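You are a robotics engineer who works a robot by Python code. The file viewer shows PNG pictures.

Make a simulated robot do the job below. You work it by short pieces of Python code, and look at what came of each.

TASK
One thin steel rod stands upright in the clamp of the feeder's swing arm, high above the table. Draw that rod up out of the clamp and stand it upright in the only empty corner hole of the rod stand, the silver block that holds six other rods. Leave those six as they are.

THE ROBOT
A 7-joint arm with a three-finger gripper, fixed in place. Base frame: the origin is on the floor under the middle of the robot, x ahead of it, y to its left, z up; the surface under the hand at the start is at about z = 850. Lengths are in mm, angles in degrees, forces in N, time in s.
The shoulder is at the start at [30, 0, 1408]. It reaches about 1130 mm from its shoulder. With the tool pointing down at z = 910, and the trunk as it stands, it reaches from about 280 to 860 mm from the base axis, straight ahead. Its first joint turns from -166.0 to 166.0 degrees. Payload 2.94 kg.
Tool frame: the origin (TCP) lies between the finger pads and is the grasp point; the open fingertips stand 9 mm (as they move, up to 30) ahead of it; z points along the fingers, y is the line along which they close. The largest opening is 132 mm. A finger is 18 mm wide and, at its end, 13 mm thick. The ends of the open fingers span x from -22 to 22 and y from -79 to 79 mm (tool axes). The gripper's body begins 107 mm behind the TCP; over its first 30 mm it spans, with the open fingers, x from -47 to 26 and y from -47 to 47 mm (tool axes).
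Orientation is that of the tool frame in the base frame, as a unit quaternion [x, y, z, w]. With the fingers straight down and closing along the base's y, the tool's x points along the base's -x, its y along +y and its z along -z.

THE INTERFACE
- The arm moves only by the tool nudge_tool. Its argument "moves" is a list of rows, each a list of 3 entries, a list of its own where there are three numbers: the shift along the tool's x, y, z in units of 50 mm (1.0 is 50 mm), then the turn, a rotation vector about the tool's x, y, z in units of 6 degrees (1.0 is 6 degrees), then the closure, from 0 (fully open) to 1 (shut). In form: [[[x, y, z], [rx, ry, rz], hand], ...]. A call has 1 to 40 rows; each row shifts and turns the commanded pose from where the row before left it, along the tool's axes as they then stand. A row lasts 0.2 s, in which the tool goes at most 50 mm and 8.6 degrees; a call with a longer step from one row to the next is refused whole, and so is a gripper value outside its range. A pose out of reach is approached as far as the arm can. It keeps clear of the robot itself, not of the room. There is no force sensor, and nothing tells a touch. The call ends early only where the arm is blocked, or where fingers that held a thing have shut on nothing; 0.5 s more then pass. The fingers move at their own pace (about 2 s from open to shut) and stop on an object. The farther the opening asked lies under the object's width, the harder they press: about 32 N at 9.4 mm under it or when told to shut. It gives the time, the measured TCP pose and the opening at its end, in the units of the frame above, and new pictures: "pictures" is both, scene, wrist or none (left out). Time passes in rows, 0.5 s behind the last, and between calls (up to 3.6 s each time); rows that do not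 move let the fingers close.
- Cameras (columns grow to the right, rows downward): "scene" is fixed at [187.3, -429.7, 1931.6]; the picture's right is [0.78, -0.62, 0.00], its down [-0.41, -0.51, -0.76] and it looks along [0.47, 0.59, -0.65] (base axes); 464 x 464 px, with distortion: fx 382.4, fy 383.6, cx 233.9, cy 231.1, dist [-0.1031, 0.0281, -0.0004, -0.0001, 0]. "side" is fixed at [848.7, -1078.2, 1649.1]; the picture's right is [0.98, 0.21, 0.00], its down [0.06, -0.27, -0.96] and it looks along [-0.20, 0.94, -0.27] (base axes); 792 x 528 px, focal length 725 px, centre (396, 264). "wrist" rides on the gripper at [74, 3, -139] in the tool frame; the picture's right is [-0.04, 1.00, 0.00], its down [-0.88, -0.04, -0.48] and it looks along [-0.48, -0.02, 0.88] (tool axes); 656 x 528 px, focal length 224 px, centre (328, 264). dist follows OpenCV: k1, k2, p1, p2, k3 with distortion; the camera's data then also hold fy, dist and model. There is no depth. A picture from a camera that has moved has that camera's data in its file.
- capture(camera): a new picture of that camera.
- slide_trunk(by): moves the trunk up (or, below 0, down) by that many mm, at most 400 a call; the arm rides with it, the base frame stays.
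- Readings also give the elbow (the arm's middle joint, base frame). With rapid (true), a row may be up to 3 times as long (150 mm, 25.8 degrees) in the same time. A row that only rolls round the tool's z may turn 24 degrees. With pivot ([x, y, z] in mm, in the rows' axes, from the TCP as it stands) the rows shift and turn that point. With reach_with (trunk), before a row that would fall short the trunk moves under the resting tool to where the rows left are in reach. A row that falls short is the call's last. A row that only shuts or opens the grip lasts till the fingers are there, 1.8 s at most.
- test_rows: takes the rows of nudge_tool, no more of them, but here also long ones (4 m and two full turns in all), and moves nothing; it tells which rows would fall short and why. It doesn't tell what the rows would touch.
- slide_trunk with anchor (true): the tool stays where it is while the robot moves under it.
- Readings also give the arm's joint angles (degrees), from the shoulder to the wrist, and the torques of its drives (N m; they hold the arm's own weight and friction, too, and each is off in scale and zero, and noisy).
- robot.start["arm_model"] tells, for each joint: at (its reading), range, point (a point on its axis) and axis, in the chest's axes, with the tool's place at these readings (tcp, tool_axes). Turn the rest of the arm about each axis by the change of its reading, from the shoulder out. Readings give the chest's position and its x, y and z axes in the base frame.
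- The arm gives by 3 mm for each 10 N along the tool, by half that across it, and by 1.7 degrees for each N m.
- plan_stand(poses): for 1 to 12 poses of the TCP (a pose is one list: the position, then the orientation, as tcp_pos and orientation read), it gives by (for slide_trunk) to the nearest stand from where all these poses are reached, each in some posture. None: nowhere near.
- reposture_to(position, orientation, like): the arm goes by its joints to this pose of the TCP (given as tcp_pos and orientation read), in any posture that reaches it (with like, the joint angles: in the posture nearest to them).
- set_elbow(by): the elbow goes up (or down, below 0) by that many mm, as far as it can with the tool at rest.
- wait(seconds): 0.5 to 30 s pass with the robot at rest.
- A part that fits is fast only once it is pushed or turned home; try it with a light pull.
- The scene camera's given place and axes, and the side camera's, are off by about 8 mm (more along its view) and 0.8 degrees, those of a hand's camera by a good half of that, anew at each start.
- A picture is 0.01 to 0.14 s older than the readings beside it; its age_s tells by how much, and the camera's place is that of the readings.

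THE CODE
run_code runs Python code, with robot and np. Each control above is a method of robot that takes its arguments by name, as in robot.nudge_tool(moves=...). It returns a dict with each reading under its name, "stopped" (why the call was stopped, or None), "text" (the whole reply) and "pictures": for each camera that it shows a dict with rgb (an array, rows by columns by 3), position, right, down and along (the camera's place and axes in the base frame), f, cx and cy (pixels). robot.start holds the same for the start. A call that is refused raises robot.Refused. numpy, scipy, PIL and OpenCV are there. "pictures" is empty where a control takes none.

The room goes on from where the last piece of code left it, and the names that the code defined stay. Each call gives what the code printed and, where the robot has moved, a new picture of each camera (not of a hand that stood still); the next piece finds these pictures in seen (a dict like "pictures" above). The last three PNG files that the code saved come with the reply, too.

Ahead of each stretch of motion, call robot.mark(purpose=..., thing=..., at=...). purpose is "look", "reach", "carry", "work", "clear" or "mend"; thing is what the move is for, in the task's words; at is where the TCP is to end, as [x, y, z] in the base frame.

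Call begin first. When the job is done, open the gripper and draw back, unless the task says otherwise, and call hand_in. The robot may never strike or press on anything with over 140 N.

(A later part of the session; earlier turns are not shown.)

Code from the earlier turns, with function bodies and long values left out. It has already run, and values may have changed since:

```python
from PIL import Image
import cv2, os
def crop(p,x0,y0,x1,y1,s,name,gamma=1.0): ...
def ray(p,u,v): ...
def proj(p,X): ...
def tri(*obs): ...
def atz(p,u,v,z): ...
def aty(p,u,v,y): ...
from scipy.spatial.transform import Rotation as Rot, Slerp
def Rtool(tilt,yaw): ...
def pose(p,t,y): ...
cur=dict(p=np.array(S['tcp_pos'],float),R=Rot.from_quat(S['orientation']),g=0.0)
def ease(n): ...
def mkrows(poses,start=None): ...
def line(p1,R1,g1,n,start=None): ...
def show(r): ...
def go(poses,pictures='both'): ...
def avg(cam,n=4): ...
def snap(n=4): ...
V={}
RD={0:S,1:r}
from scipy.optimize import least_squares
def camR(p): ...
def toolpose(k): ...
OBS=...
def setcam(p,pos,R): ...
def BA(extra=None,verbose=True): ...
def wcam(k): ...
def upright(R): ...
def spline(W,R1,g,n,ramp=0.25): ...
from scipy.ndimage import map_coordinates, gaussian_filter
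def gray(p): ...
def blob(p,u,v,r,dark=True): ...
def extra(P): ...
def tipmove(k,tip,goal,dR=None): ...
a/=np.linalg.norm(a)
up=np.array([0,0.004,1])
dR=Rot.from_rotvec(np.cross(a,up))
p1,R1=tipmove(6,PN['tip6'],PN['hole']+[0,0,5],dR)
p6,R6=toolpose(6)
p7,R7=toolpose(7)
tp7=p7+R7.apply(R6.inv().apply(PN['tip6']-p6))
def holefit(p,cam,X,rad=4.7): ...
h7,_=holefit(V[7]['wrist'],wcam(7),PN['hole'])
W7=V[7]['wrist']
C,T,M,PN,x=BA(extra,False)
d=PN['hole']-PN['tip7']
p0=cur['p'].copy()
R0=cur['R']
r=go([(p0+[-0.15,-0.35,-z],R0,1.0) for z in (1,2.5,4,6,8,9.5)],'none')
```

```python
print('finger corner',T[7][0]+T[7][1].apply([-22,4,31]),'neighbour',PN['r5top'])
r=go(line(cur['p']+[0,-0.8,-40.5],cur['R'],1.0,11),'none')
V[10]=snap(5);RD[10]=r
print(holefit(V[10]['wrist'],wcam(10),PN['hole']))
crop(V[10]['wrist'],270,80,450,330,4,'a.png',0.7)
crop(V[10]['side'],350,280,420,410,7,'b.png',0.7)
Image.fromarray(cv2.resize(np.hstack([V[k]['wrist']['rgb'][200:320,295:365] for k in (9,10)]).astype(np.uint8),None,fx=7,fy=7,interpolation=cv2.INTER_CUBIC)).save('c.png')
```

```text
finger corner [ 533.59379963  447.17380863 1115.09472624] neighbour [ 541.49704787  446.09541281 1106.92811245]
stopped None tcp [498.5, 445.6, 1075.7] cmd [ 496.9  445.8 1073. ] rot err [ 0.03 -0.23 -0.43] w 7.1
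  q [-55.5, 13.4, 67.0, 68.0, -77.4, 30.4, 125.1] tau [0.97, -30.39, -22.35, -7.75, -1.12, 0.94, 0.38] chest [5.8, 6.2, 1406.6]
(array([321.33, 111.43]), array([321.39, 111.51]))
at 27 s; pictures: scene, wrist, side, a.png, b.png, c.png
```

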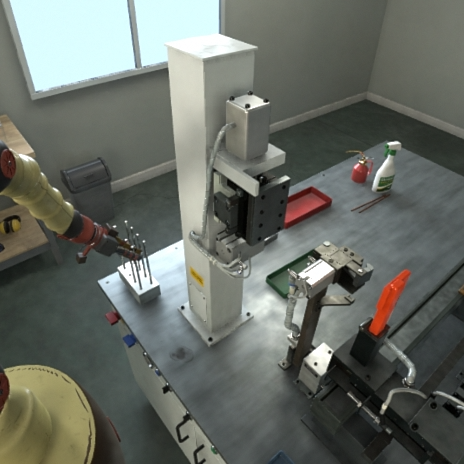

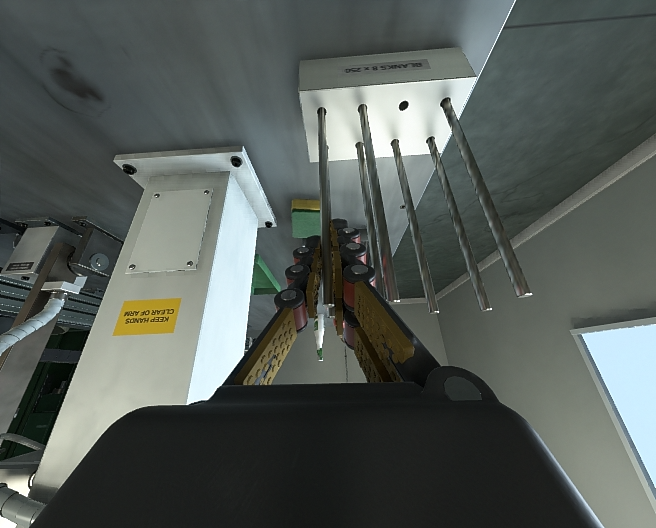

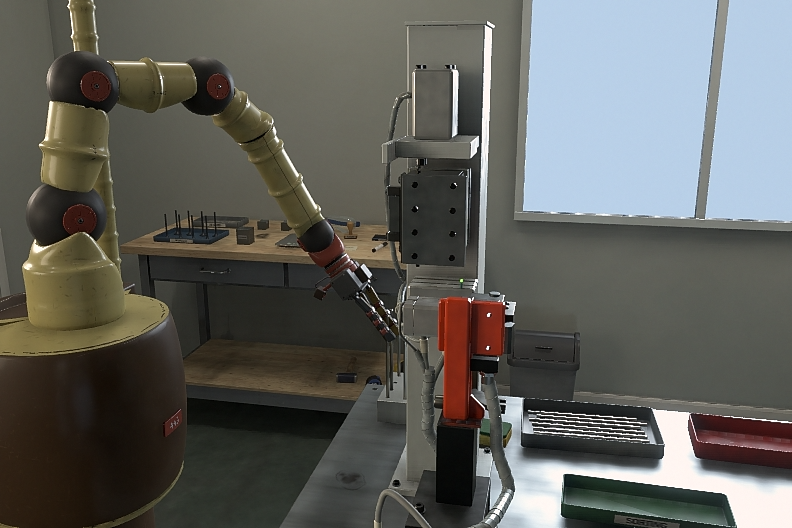

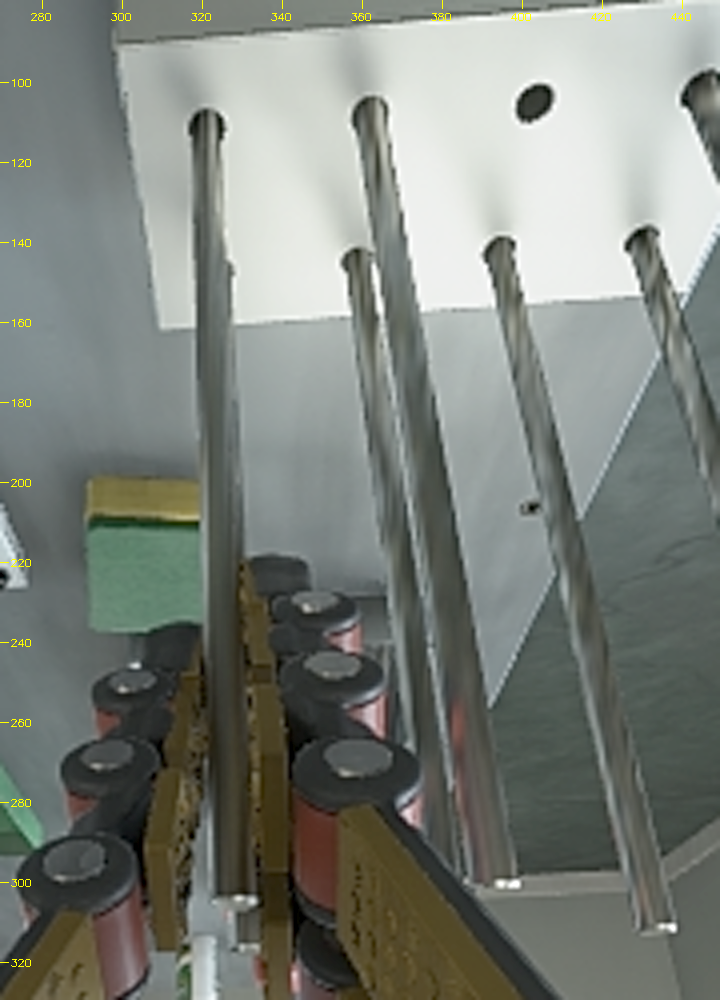

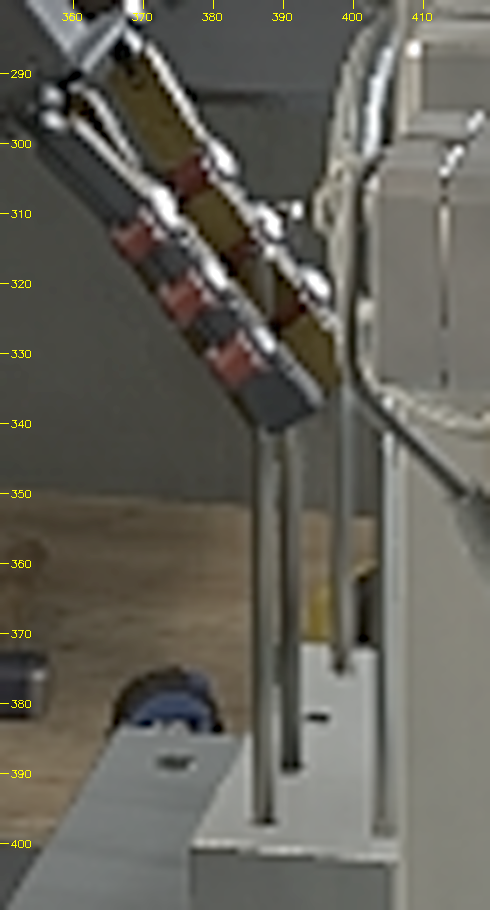

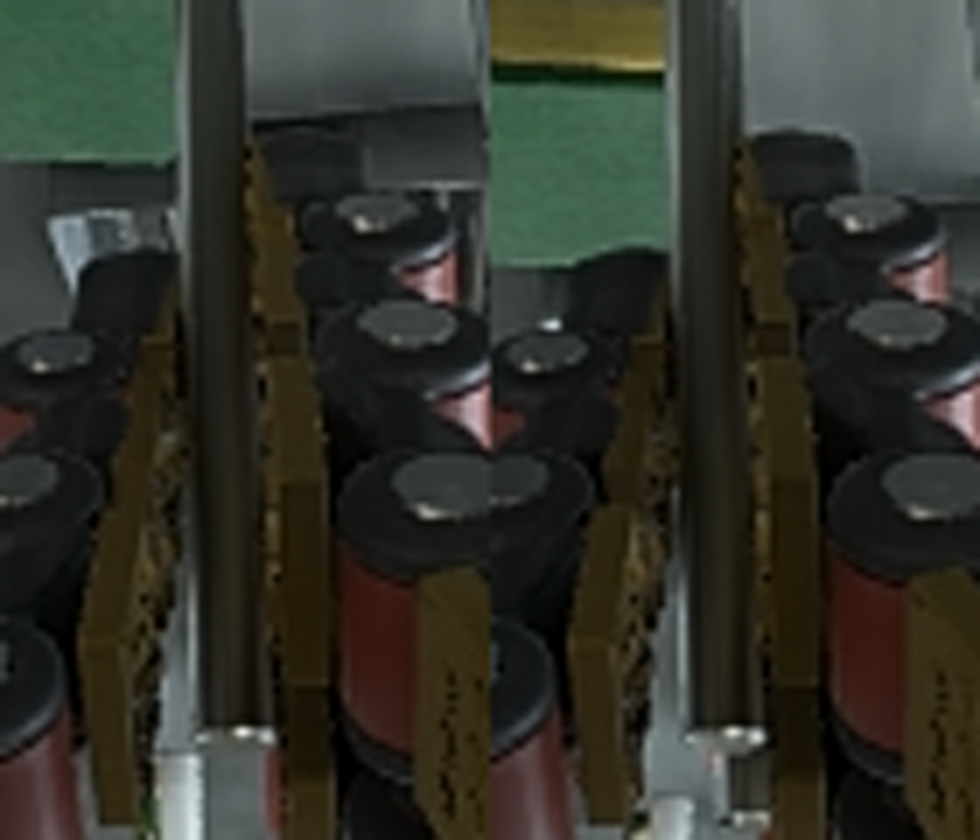

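```python
R0=cur['R'];p1=cur['p']+[0,0,-1.3]
r=go([(p1,R0,1.0)],'none')
p2=p1+R0.apply([0,0,-180])
robot.mark(purpose='clear',thing='rod standing in the rod stand',at=p2.round().tolist())
back=line(p2,R0,0.82,12)
back=[(p,R,0.82 if np.linalg.norm(p-p1)<85 else 0.0) for p,R,g in back]
print(robot.test_rows(moves=mkrows(back))['text'])
r=go([(p1,R0,0.82)]+back,'none')
r=robot.wait(seconds=1.0);show(r)
V[11]=snap(5);RD[11]=r
crop(V[11]['wrist'],260,70,460,260,5,'a.png',0.8)
crop(V[11]['side'],350,280,420,430,6,'b.png',0.7)
Image.fromarray(cv2.resize(np.hstack([V[k]['scene']['rgb'][210:310,100:170] for k in (0,11)]).astype(np.uint8),None,fx=8,fy=8,interpolation=cv2.INTER_CUBIC)).save('c.png')
```

```text
stopped None tcp [498.7, 445.4, 1075.5] cmd [ 496.9  445.8 1071.7] rot err [ 0.17 -0.12 -0.14] w 7.1
  q [-55.4, 13.5, 67.0, 67.9, -77.4, 30.4, 125.0] tau [0.3, -26.37, -20.14, -6.44, -0.83, 0.75, 0.49] chest [5.5, 5.8, 1406.6]
every row is in reach
stopped None tcp [389.2, 445.4, 1216.6] cmd [ 388.1  443.7 1215. ] rot err [ 0.1  -0.12 -0.28] w 132.2
  q [-66.1, -5.6, 59.8, 86.5, -61.3, 38.9, 116.2] tau [0.61, -22.99, -22.36, -7.56, -1.06, 0.73, 0.38] chest [3.1, 6.5, 1406.9]
stopped None tcp [389.0, 444.9, 1216.6] cmd [ 388.1  443.7 1215. ] rot err [ 0.1  -0.12 -0.28] w 132.2
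  q [-66.1, -5.6, 59.9, 86.6, -61.3, 38.9, 116.2] tau [0.47, -23.04, -21.8, -7.95, -1.12, 0.73, 0.41] chest [3.0, 6.2, 1406.9]
at 32 s; pictures: scene, wrist, side, a.png, b.png, c.png
```

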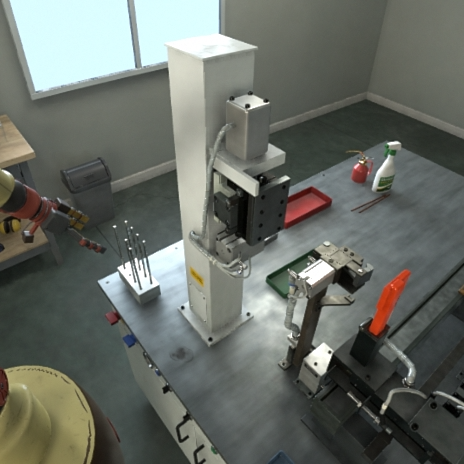

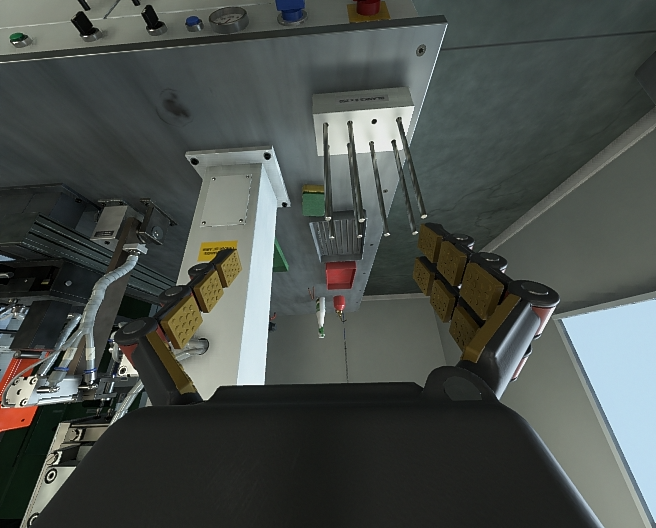

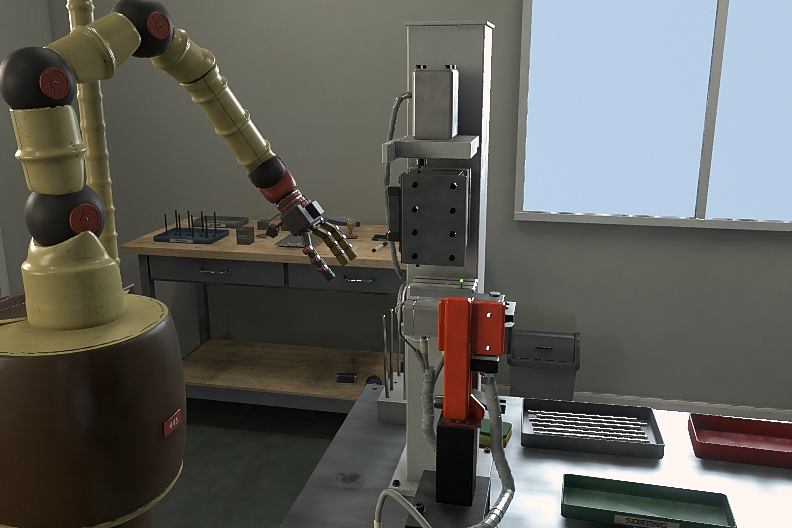

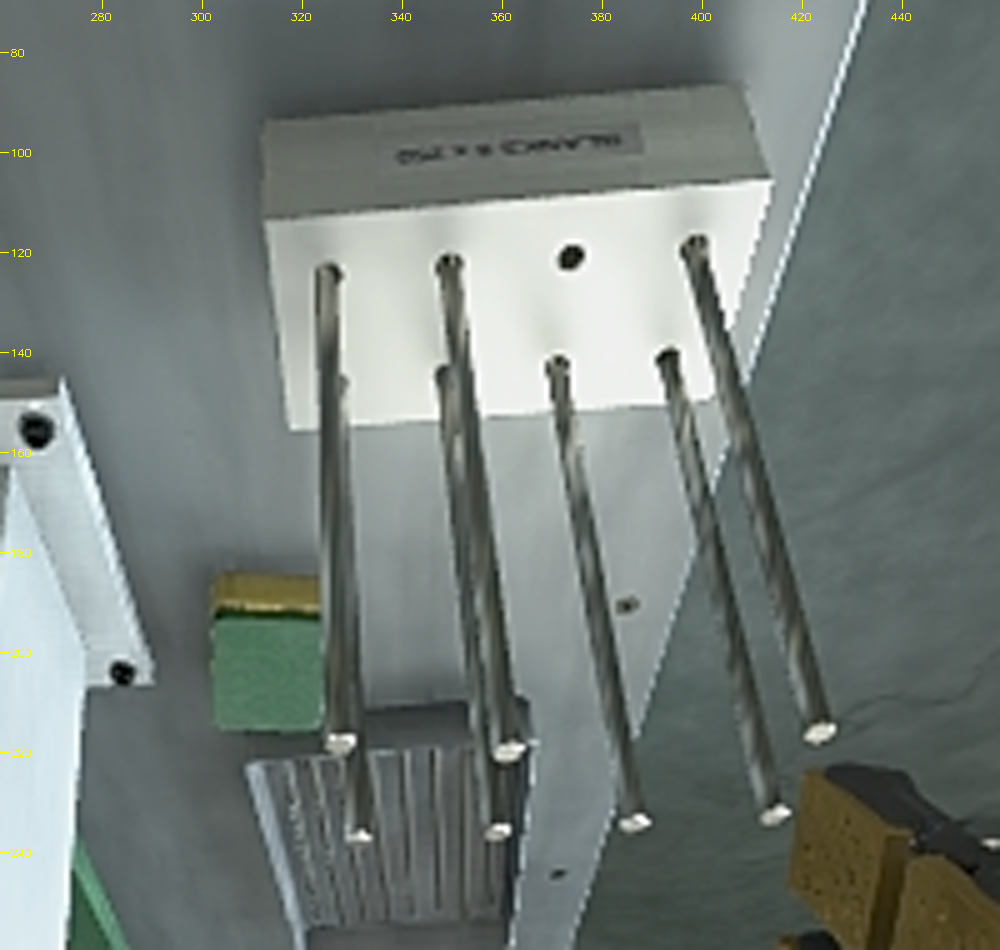

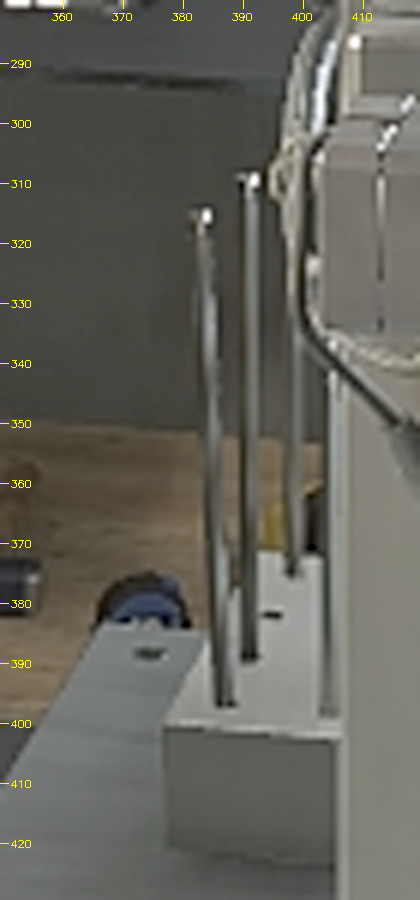

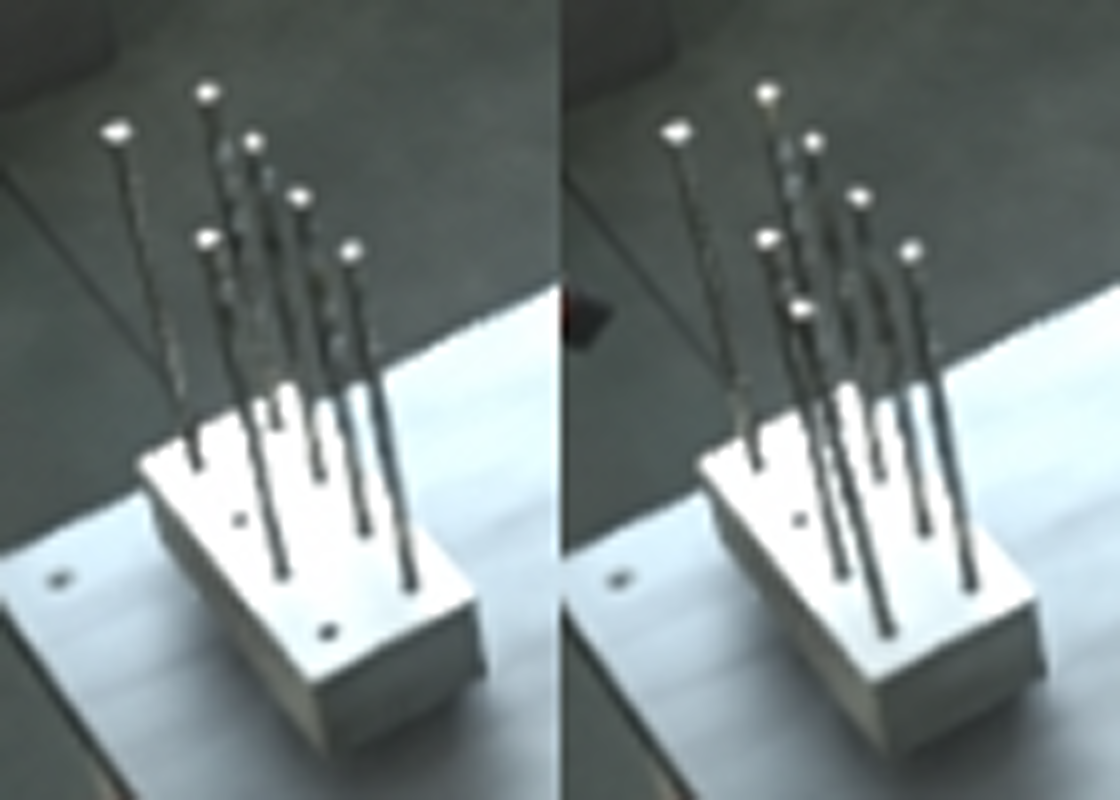

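```python
S11=V[11]['scene'];W11=V[11]['wrist']
t,e=tri((C['sc'],*blob(S11,129.8,248,2,False)),(wcam(11),*blob(W11,327.8,218,4,False)),(C['sd'],383.3,315.5))
t2,e2=tri((C['sc'],*blob(S11,125.5,239.2,2,False)),(wcam(11),*blob(W11,361.5,219.3,4,False)),(C['sd'],391,309.5))
d=t-PN['hole'];print(t,e,t2,e2,'lean',np.degrees(np.arctan2(np.hypot(*d[:2]),d[2])))
for n in OBS:
    if n[0]=='r' and n.endswith('top'): print(n,np.round(np.array(blob(S11,*OBS[n]['sc'],2.2,False))-OBS[n]['sc'],2))
```

```text
[ 491.9  442.5 1106.8] [0.5, 0.4, 0.2] [ 499.9  487.6 1107. ] [0.4, 0.5, 0.3] lean 2.4661258513240663
r2top [0. 0.]
r4top [0.   0.03]
r6top [0.02 0.01]
r7top [0. 0.]
r8top [0.01 0.09]
r5top [0.   0.04]
at 32 s; pictures: none, as the robot has not moved
```

Request:
hand_in()

```text
Handed in.
```

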